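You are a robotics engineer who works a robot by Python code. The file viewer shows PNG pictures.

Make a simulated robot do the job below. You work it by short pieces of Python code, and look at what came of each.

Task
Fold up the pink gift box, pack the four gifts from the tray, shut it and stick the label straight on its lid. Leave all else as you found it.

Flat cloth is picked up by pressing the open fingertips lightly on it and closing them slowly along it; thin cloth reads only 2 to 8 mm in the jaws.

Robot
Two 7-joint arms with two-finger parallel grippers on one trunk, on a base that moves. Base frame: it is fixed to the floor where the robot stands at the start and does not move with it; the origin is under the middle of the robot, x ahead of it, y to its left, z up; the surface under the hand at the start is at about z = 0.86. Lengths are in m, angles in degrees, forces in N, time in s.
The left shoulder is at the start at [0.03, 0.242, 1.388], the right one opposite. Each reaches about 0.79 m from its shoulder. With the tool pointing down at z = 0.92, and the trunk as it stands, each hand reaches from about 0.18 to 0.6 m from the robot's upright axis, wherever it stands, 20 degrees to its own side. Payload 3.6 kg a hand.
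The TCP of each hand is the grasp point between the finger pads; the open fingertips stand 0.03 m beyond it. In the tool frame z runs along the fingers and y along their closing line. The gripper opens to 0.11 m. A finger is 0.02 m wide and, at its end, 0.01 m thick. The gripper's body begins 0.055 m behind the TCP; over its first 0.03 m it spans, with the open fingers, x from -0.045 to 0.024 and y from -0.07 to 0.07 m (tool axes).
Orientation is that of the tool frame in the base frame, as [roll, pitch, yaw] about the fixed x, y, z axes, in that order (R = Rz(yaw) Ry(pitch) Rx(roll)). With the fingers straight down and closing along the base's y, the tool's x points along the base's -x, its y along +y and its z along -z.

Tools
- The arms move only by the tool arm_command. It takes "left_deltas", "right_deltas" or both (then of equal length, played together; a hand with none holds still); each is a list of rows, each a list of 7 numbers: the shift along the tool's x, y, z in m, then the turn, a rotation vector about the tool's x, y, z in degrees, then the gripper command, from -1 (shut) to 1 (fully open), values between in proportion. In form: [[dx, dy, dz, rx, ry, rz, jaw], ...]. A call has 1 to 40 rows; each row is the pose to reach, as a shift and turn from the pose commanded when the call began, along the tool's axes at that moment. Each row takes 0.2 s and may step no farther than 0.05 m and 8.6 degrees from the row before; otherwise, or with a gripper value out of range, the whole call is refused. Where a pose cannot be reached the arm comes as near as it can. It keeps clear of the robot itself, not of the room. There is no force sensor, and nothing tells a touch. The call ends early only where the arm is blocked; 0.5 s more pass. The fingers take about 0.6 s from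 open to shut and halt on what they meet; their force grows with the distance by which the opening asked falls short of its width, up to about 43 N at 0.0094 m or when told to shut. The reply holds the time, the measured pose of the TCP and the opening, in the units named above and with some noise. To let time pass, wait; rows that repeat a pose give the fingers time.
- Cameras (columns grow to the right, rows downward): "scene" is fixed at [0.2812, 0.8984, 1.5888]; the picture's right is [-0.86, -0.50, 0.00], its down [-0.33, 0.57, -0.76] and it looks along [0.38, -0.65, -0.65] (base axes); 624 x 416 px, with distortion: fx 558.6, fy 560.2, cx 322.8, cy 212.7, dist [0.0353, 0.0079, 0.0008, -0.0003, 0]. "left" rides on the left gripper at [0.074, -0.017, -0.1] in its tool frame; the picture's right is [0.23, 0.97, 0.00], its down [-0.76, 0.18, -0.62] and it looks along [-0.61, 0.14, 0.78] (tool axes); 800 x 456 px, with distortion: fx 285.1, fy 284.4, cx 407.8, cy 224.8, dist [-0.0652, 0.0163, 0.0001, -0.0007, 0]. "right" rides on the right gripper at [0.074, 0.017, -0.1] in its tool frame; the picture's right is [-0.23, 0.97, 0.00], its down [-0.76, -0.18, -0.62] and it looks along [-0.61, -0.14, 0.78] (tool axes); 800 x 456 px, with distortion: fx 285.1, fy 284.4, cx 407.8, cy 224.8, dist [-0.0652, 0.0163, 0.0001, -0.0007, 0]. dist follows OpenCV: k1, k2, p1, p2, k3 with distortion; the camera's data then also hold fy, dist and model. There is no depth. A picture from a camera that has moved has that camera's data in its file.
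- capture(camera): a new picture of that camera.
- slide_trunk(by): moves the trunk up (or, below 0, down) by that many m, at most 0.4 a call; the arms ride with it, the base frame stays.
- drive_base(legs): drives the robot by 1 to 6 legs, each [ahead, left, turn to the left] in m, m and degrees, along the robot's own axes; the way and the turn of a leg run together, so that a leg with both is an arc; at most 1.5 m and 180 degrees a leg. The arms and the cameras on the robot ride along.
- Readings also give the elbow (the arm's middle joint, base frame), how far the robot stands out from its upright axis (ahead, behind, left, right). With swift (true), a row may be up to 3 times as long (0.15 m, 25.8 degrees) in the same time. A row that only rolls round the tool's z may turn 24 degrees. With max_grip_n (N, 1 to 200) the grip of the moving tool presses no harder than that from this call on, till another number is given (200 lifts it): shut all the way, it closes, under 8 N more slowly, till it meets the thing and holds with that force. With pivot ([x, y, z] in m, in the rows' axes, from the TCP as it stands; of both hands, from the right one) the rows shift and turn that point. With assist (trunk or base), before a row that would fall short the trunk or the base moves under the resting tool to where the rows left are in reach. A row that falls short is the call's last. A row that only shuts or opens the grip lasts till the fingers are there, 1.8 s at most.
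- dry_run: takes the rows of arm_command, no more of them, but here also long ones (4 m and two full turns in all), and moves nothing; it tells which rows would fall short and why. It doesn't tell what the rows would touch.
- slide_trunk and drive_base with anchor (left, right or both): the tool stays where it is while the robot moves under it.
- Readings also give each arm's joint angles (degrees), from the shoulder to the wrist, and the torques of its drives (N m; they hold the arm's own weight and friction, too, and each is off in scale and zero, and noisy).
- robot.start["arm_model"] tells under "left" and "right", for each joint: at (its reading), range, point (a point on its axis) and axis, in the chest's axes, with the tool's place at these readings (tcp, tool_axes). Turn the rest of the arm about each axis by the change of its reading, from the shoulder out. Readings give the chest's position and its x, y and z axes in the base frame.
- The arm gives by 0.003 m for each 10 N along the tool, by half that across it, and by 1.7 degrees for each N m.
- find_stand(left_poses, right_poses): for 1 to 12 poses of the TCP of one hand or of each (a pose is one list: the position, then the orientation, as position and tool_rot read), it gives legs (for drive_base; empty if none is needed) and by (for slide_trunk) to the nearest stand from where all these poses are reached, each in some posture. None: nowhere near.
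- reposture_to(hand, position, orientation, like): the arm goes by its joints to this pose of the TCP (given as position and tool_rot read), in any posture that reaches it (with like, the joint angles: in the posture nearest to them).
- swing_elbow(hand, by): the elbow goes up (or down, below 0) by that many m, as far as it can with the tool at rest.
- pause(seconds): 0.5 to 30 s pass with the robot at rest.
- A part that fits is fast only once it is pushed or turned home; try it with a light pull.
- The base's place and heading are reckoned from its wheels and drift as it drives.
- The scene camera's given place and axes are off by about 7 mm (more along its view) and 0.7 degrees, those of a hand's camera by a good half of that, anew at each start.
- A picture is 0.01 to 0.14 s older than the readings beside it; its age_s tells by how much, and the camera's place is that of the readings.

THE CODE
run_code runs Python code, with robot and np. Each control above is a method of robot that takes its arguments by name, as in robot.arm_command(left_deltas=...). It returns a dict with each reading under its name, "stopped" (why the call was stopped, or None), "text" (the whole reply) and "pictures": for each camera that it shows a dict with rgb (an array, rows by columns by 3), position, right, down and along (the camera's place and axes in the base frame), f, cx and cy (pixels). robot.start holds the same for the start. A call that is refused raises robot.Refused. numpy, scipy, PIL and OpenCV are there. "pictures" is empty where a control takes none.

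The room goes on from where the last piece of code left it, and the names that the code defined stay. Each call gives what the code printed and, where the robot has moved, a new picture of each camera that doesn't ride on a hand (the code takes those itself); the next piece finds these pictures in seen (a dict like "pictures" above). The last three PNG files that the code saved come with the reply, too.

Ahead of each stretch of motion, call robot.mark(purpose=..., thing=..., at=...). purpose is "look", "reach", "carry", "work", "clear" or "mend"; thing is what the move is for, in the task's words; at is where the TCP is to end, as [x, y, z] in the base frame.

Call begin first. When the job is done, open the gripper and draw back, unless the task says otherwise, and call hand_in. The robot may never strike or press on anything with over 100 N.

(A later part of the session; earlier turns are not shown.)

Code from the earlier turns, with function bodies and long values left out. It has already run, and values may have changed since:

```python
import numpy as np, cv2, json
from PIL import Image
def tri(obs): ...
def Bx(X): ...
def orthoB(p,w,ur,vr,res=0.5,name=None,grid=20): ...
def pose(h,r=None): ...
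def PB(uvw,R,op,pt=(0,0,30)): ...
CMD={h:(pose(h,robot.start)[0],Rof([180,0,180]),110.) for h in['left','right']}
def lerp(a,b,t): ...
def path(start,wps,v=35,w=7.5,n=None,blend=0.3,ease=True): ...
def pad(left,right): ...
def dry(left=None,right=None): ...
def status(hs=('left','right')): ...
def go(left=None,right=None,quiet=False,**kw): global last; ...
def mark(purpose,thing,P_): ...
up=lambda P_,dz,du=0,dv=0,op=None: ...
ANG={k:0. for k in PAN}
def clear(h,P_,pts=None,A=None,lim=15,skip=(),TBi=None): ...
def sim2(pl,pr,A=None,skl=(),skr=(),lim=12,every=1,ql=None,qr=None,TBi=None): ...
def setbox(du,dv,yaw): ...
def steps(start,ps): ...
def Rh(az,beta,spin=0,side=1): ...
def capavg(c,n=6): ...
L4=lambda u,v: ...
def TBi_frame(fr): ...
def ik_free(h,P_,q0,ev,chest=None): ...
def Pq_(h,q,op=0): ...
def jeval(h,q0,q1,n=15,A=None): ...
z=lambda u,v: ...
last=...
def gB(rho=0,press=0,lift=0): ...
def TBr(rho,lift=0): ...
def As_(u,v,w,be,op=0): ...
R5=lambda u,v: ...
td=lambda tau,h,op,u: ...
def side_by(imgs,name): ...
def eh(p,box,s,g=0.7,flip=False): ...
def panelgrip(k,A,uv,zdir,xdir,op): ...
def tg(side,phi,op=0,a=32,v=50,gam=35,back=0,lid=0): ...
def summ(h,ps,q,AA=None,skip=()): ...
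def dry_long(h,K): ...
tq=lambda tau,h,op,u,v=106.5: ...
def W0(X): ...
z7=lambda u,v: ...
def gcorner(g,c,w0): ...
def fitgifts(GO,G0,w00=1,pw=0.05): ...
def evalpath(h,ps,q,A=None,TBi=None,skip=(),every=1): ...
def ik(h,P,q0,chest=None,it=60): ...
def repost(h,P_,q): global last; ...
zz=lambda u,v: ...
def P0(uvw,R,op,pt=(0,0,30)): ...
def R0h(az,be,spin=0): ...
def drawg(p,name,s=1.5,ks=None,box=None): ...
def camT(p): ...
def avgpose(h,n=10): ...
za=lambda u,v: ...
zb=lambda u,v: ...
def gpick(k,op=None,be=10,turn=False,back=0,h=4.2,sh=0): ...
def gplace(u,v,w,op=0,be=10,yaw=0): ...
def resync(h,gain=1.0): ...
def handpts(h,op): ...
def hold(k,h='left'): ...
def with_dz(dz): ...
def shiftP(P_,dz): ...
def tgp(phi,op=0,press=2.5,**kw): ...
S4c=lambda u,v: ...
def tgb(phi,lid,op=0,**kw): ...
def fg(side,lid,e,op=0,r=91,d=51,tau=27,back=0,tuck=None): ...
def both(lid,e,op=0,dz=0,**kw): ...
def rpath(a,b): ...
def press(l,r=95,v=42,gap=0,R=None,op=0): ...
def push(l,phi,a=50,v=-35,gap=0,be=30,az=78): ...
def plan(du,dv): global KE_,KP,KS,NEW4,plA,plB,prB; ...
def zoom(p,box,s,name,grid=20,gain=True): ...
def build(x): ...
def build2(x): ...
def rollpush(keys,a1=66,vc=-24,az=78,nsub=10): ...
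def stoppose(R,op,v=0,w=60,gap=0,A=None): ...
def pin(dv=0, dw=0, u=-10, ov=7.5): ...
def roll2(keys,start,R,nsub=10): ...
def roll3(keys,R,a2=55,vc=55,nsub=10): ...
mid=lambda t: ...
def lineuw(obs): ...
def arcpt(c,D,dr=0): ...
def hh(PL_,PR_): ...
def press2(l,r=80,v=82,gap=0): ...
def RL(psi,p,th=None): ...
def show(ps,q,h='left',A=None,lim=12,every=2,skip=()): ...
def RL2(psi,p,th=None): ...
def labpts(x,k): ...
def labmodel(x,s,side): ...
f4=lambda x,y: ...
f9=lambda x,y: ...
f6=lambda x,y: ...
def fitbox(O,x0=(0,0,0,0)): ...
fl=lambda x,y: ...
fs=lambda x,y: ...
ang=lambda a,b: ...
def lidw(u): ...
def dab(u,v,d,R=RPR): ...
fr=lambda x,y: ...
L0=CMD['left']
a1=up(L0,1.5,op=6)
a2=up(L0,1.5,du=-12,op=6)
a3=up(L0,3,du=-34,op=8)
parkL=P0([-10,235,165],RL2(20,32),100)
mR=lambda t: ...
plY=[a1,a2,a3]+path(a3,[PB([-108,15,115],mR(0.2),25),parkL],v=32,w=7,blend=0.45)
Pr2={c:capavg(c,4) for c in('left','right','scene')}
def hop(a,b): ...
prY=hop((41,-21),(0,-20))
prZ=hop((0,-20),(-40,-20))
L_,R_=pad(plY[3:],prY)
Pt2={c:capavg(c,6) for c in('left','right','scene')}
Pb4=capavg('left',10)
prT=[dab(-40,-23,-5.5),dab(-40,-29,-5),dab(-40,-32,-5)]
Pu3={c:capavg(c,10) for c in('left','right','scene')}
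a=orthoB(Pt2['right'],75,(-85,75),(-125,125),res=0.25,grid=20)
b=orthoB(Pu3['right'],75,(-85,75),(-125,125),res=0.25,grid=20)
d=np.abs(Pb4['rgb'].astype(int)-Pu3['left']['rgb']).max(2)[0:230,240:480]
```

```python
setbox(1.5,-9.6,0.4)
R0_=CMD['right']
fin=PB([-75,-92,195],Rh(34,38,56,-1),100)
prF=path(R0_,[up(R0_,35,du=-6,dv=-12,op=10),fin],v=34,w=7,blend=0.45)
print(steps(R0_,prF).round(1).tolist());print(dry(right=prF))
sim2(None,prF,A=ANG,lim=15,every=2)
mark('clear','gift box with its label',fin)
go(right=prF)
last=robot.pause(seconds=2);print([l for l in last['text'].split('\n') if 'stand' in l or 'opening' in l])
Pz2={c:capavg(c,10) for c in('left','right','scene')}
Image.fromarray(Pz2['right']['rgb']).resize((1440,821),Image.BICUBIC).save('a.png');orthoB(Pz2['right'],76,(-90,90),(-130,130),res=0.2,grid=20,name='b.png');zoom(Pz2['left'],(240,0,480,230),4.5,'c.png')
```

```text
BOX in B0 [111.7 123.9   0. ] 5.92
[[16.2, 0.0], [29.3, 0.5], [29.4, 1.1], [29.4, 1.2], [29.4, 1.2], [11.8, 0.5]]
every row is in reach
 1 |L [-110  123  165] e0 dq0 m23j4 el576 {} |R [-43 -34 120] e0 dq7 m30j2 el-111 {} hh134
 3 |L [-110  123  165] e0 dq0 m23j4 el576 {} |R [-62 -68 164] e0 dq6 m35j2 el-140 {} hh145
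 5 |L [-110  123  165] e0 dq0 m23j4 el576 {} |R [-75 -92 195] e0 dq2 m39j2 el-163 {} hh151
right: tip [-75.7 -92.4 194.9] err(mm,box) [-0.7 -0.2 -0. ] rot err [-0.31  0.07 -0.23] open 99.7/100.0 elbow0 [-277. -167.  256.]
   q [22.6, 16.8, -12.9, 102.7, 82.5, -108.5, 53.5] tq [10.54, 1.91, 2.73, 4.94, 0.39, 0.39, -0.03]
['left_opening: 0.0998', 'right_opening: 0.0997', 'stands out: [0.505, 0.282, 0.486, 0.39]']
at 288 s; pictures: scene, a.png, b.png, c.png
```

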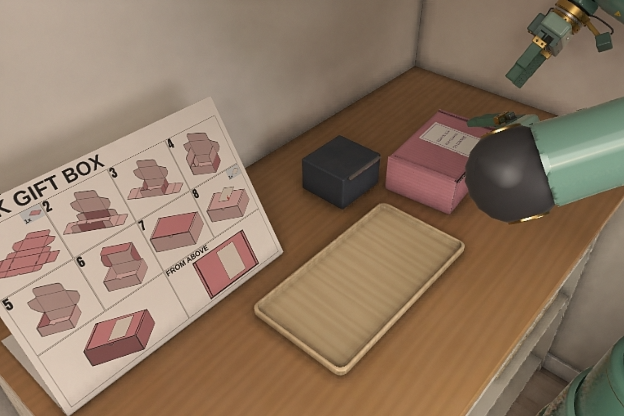

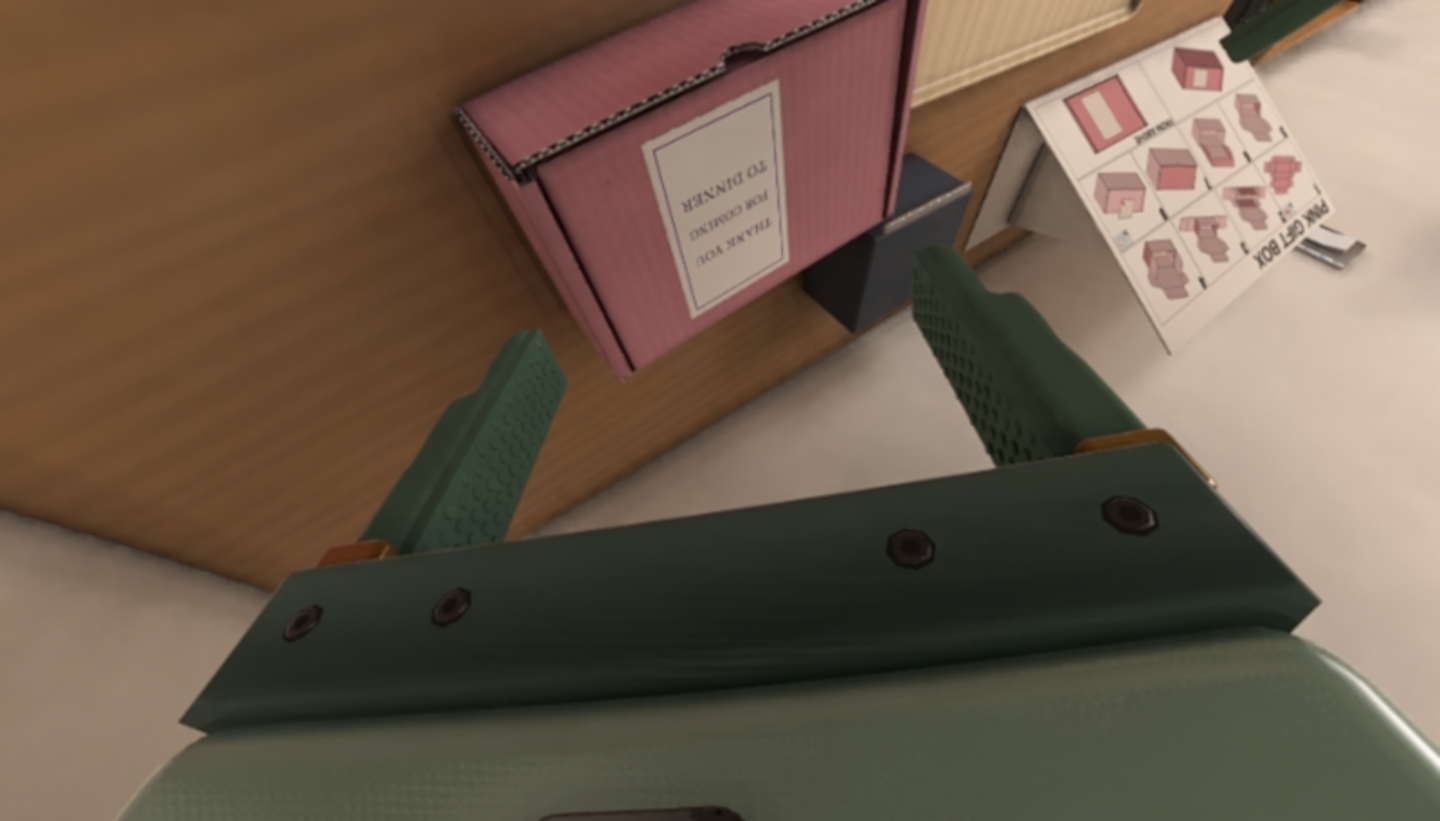

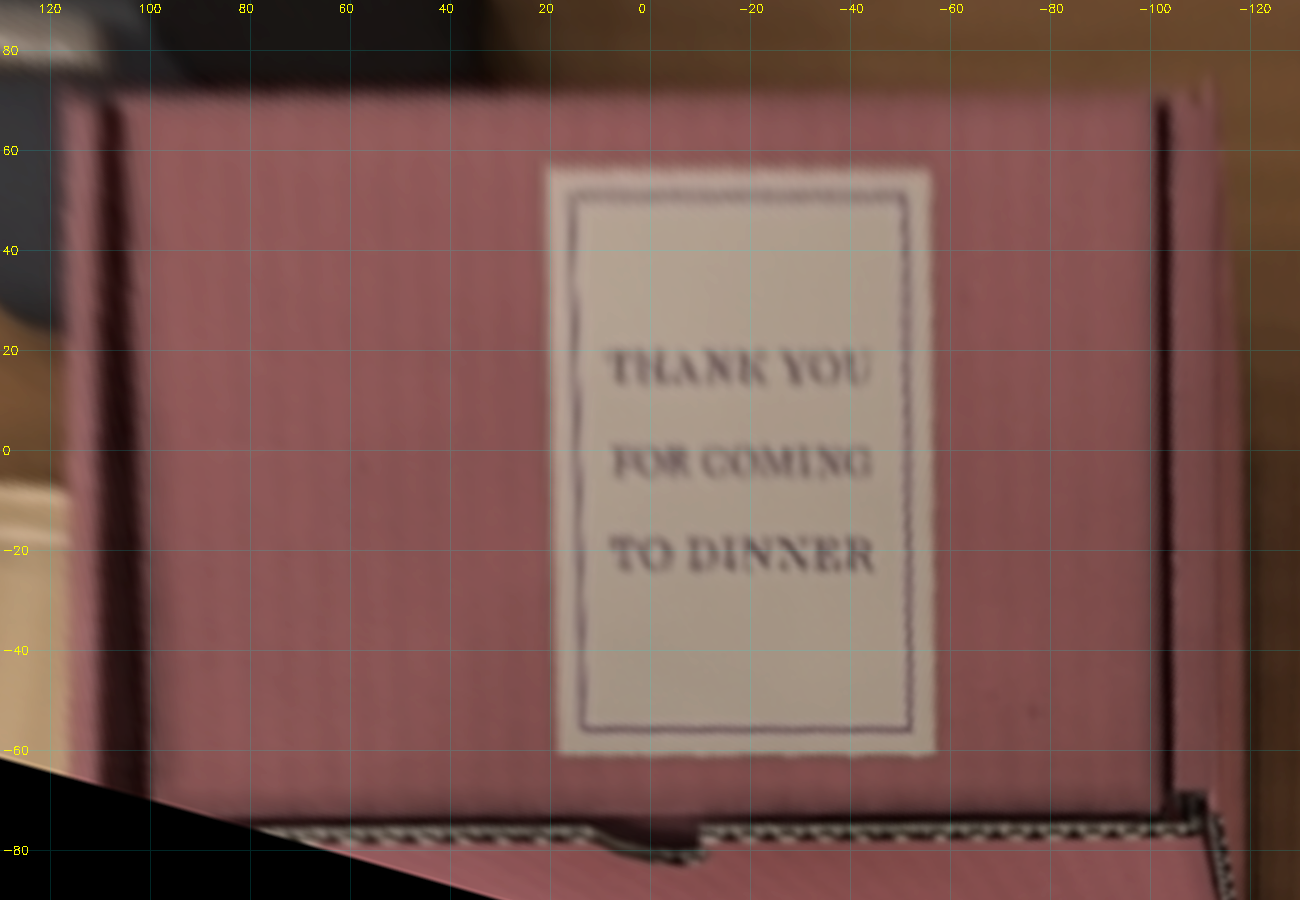

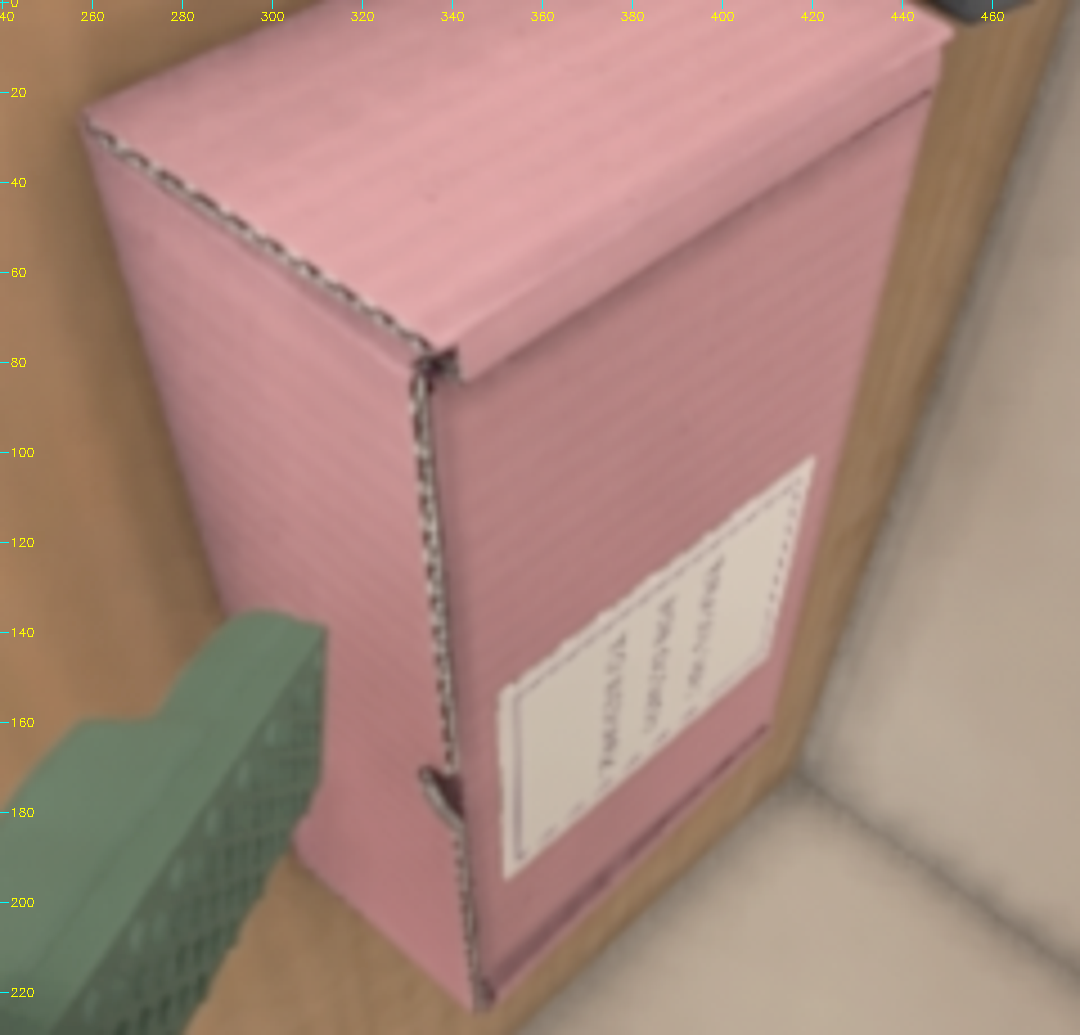

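```python
s0=robot.start['pictures']['scene']['rgb'];s1=Pz2['scene']['rgb']
d=np.abs(cv2.GaussianBlur(s0,(3,3),0).astype(int)-cv2.GaussianBlur(s1,(3,3),0)).max(2)
Image.fromarray(np.vstack([np.hstack([s0,s1]),np.hstack([np.repeat((d*4).clip(0,255).astype(np.uint8)[...,None],3,2),((s0.astype(int)+s1)//2).astype(np.uint8)])])).save('a.png')
for h in('left','right'):
    t,R=pose(h);print(h,clear(h,(t,R,100.),None,ANG,90).items().__iter__().__class__ and min(clear(h,(t,R,100.),None,ANG,200).items(),key=lambda kv:kv[1]))
l_,r_=Pz2['left'],Pz2['right']
fl=lambda x,y:(x/4.5+240-0.5,y/4.5-0.5);fr=lambda x,y:(x/1.8-0.5,y/1.8-0.5)
C=np.array([Bx(tri([(l_,fl(*a)),(r_,fr(*b))])[0]) for a,b in(((499,688),(779,79)),((504,881),(641,144)),((767,657),(692,319)),((815,455),(790,261)))]);print(C.round(1),C.mean(0).round(1))
print('lid slope',np.degrees(np.arctan2((C[2]+C[3]-C[0]-C[1])[2],(C[2]+C[3]-C[0]-C[1])[0])).round(1))
```

```text
left ('f-:F', 74)
right ('f-:bR', 86)
[[-57.6  22.1  71.9]
 [-58.8 -55.2  72.3]
 [ 55.4 -56.   76.3]
 [ 55.5  20.8  76.7]] [ -1.4 -17.1  74.3]
lid slope 2.2
at 288 s; pictures: a.png
```

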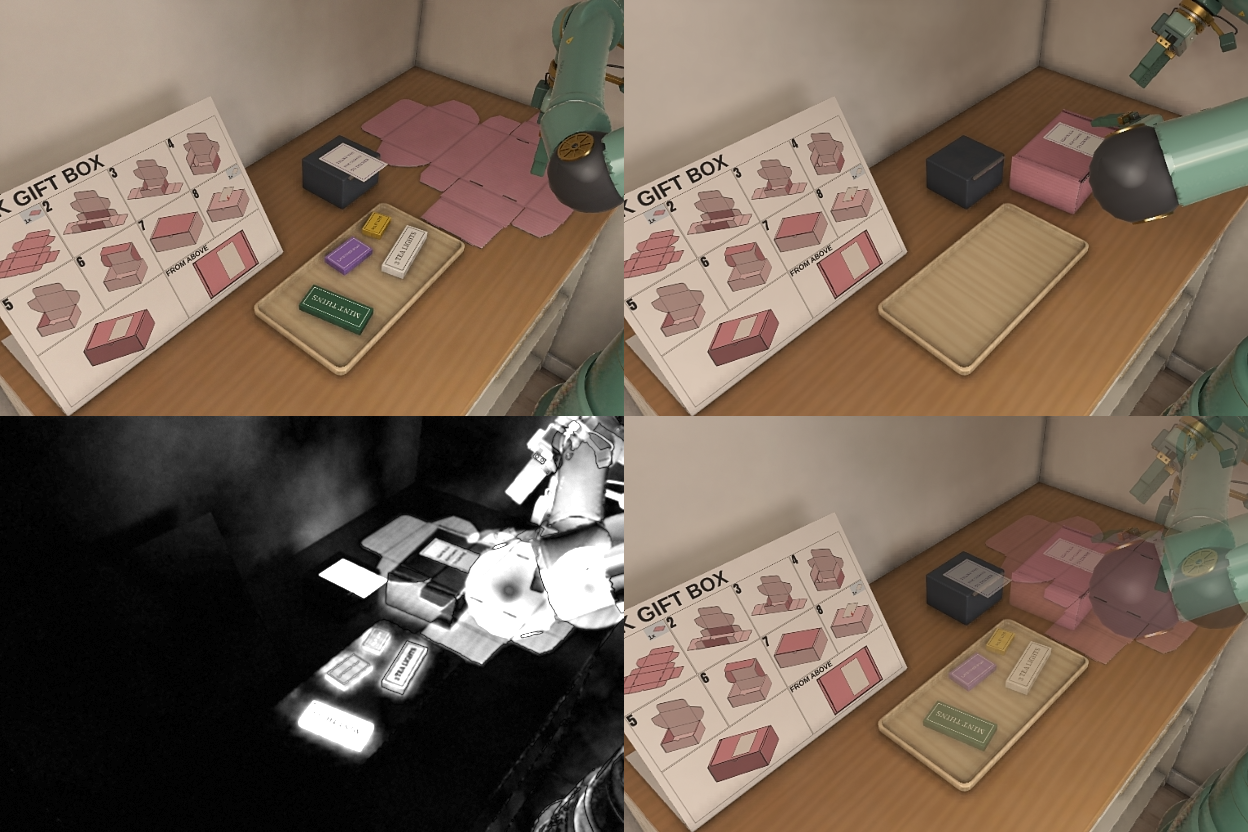

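Request:
hand_in()

```text
Handed in.
```

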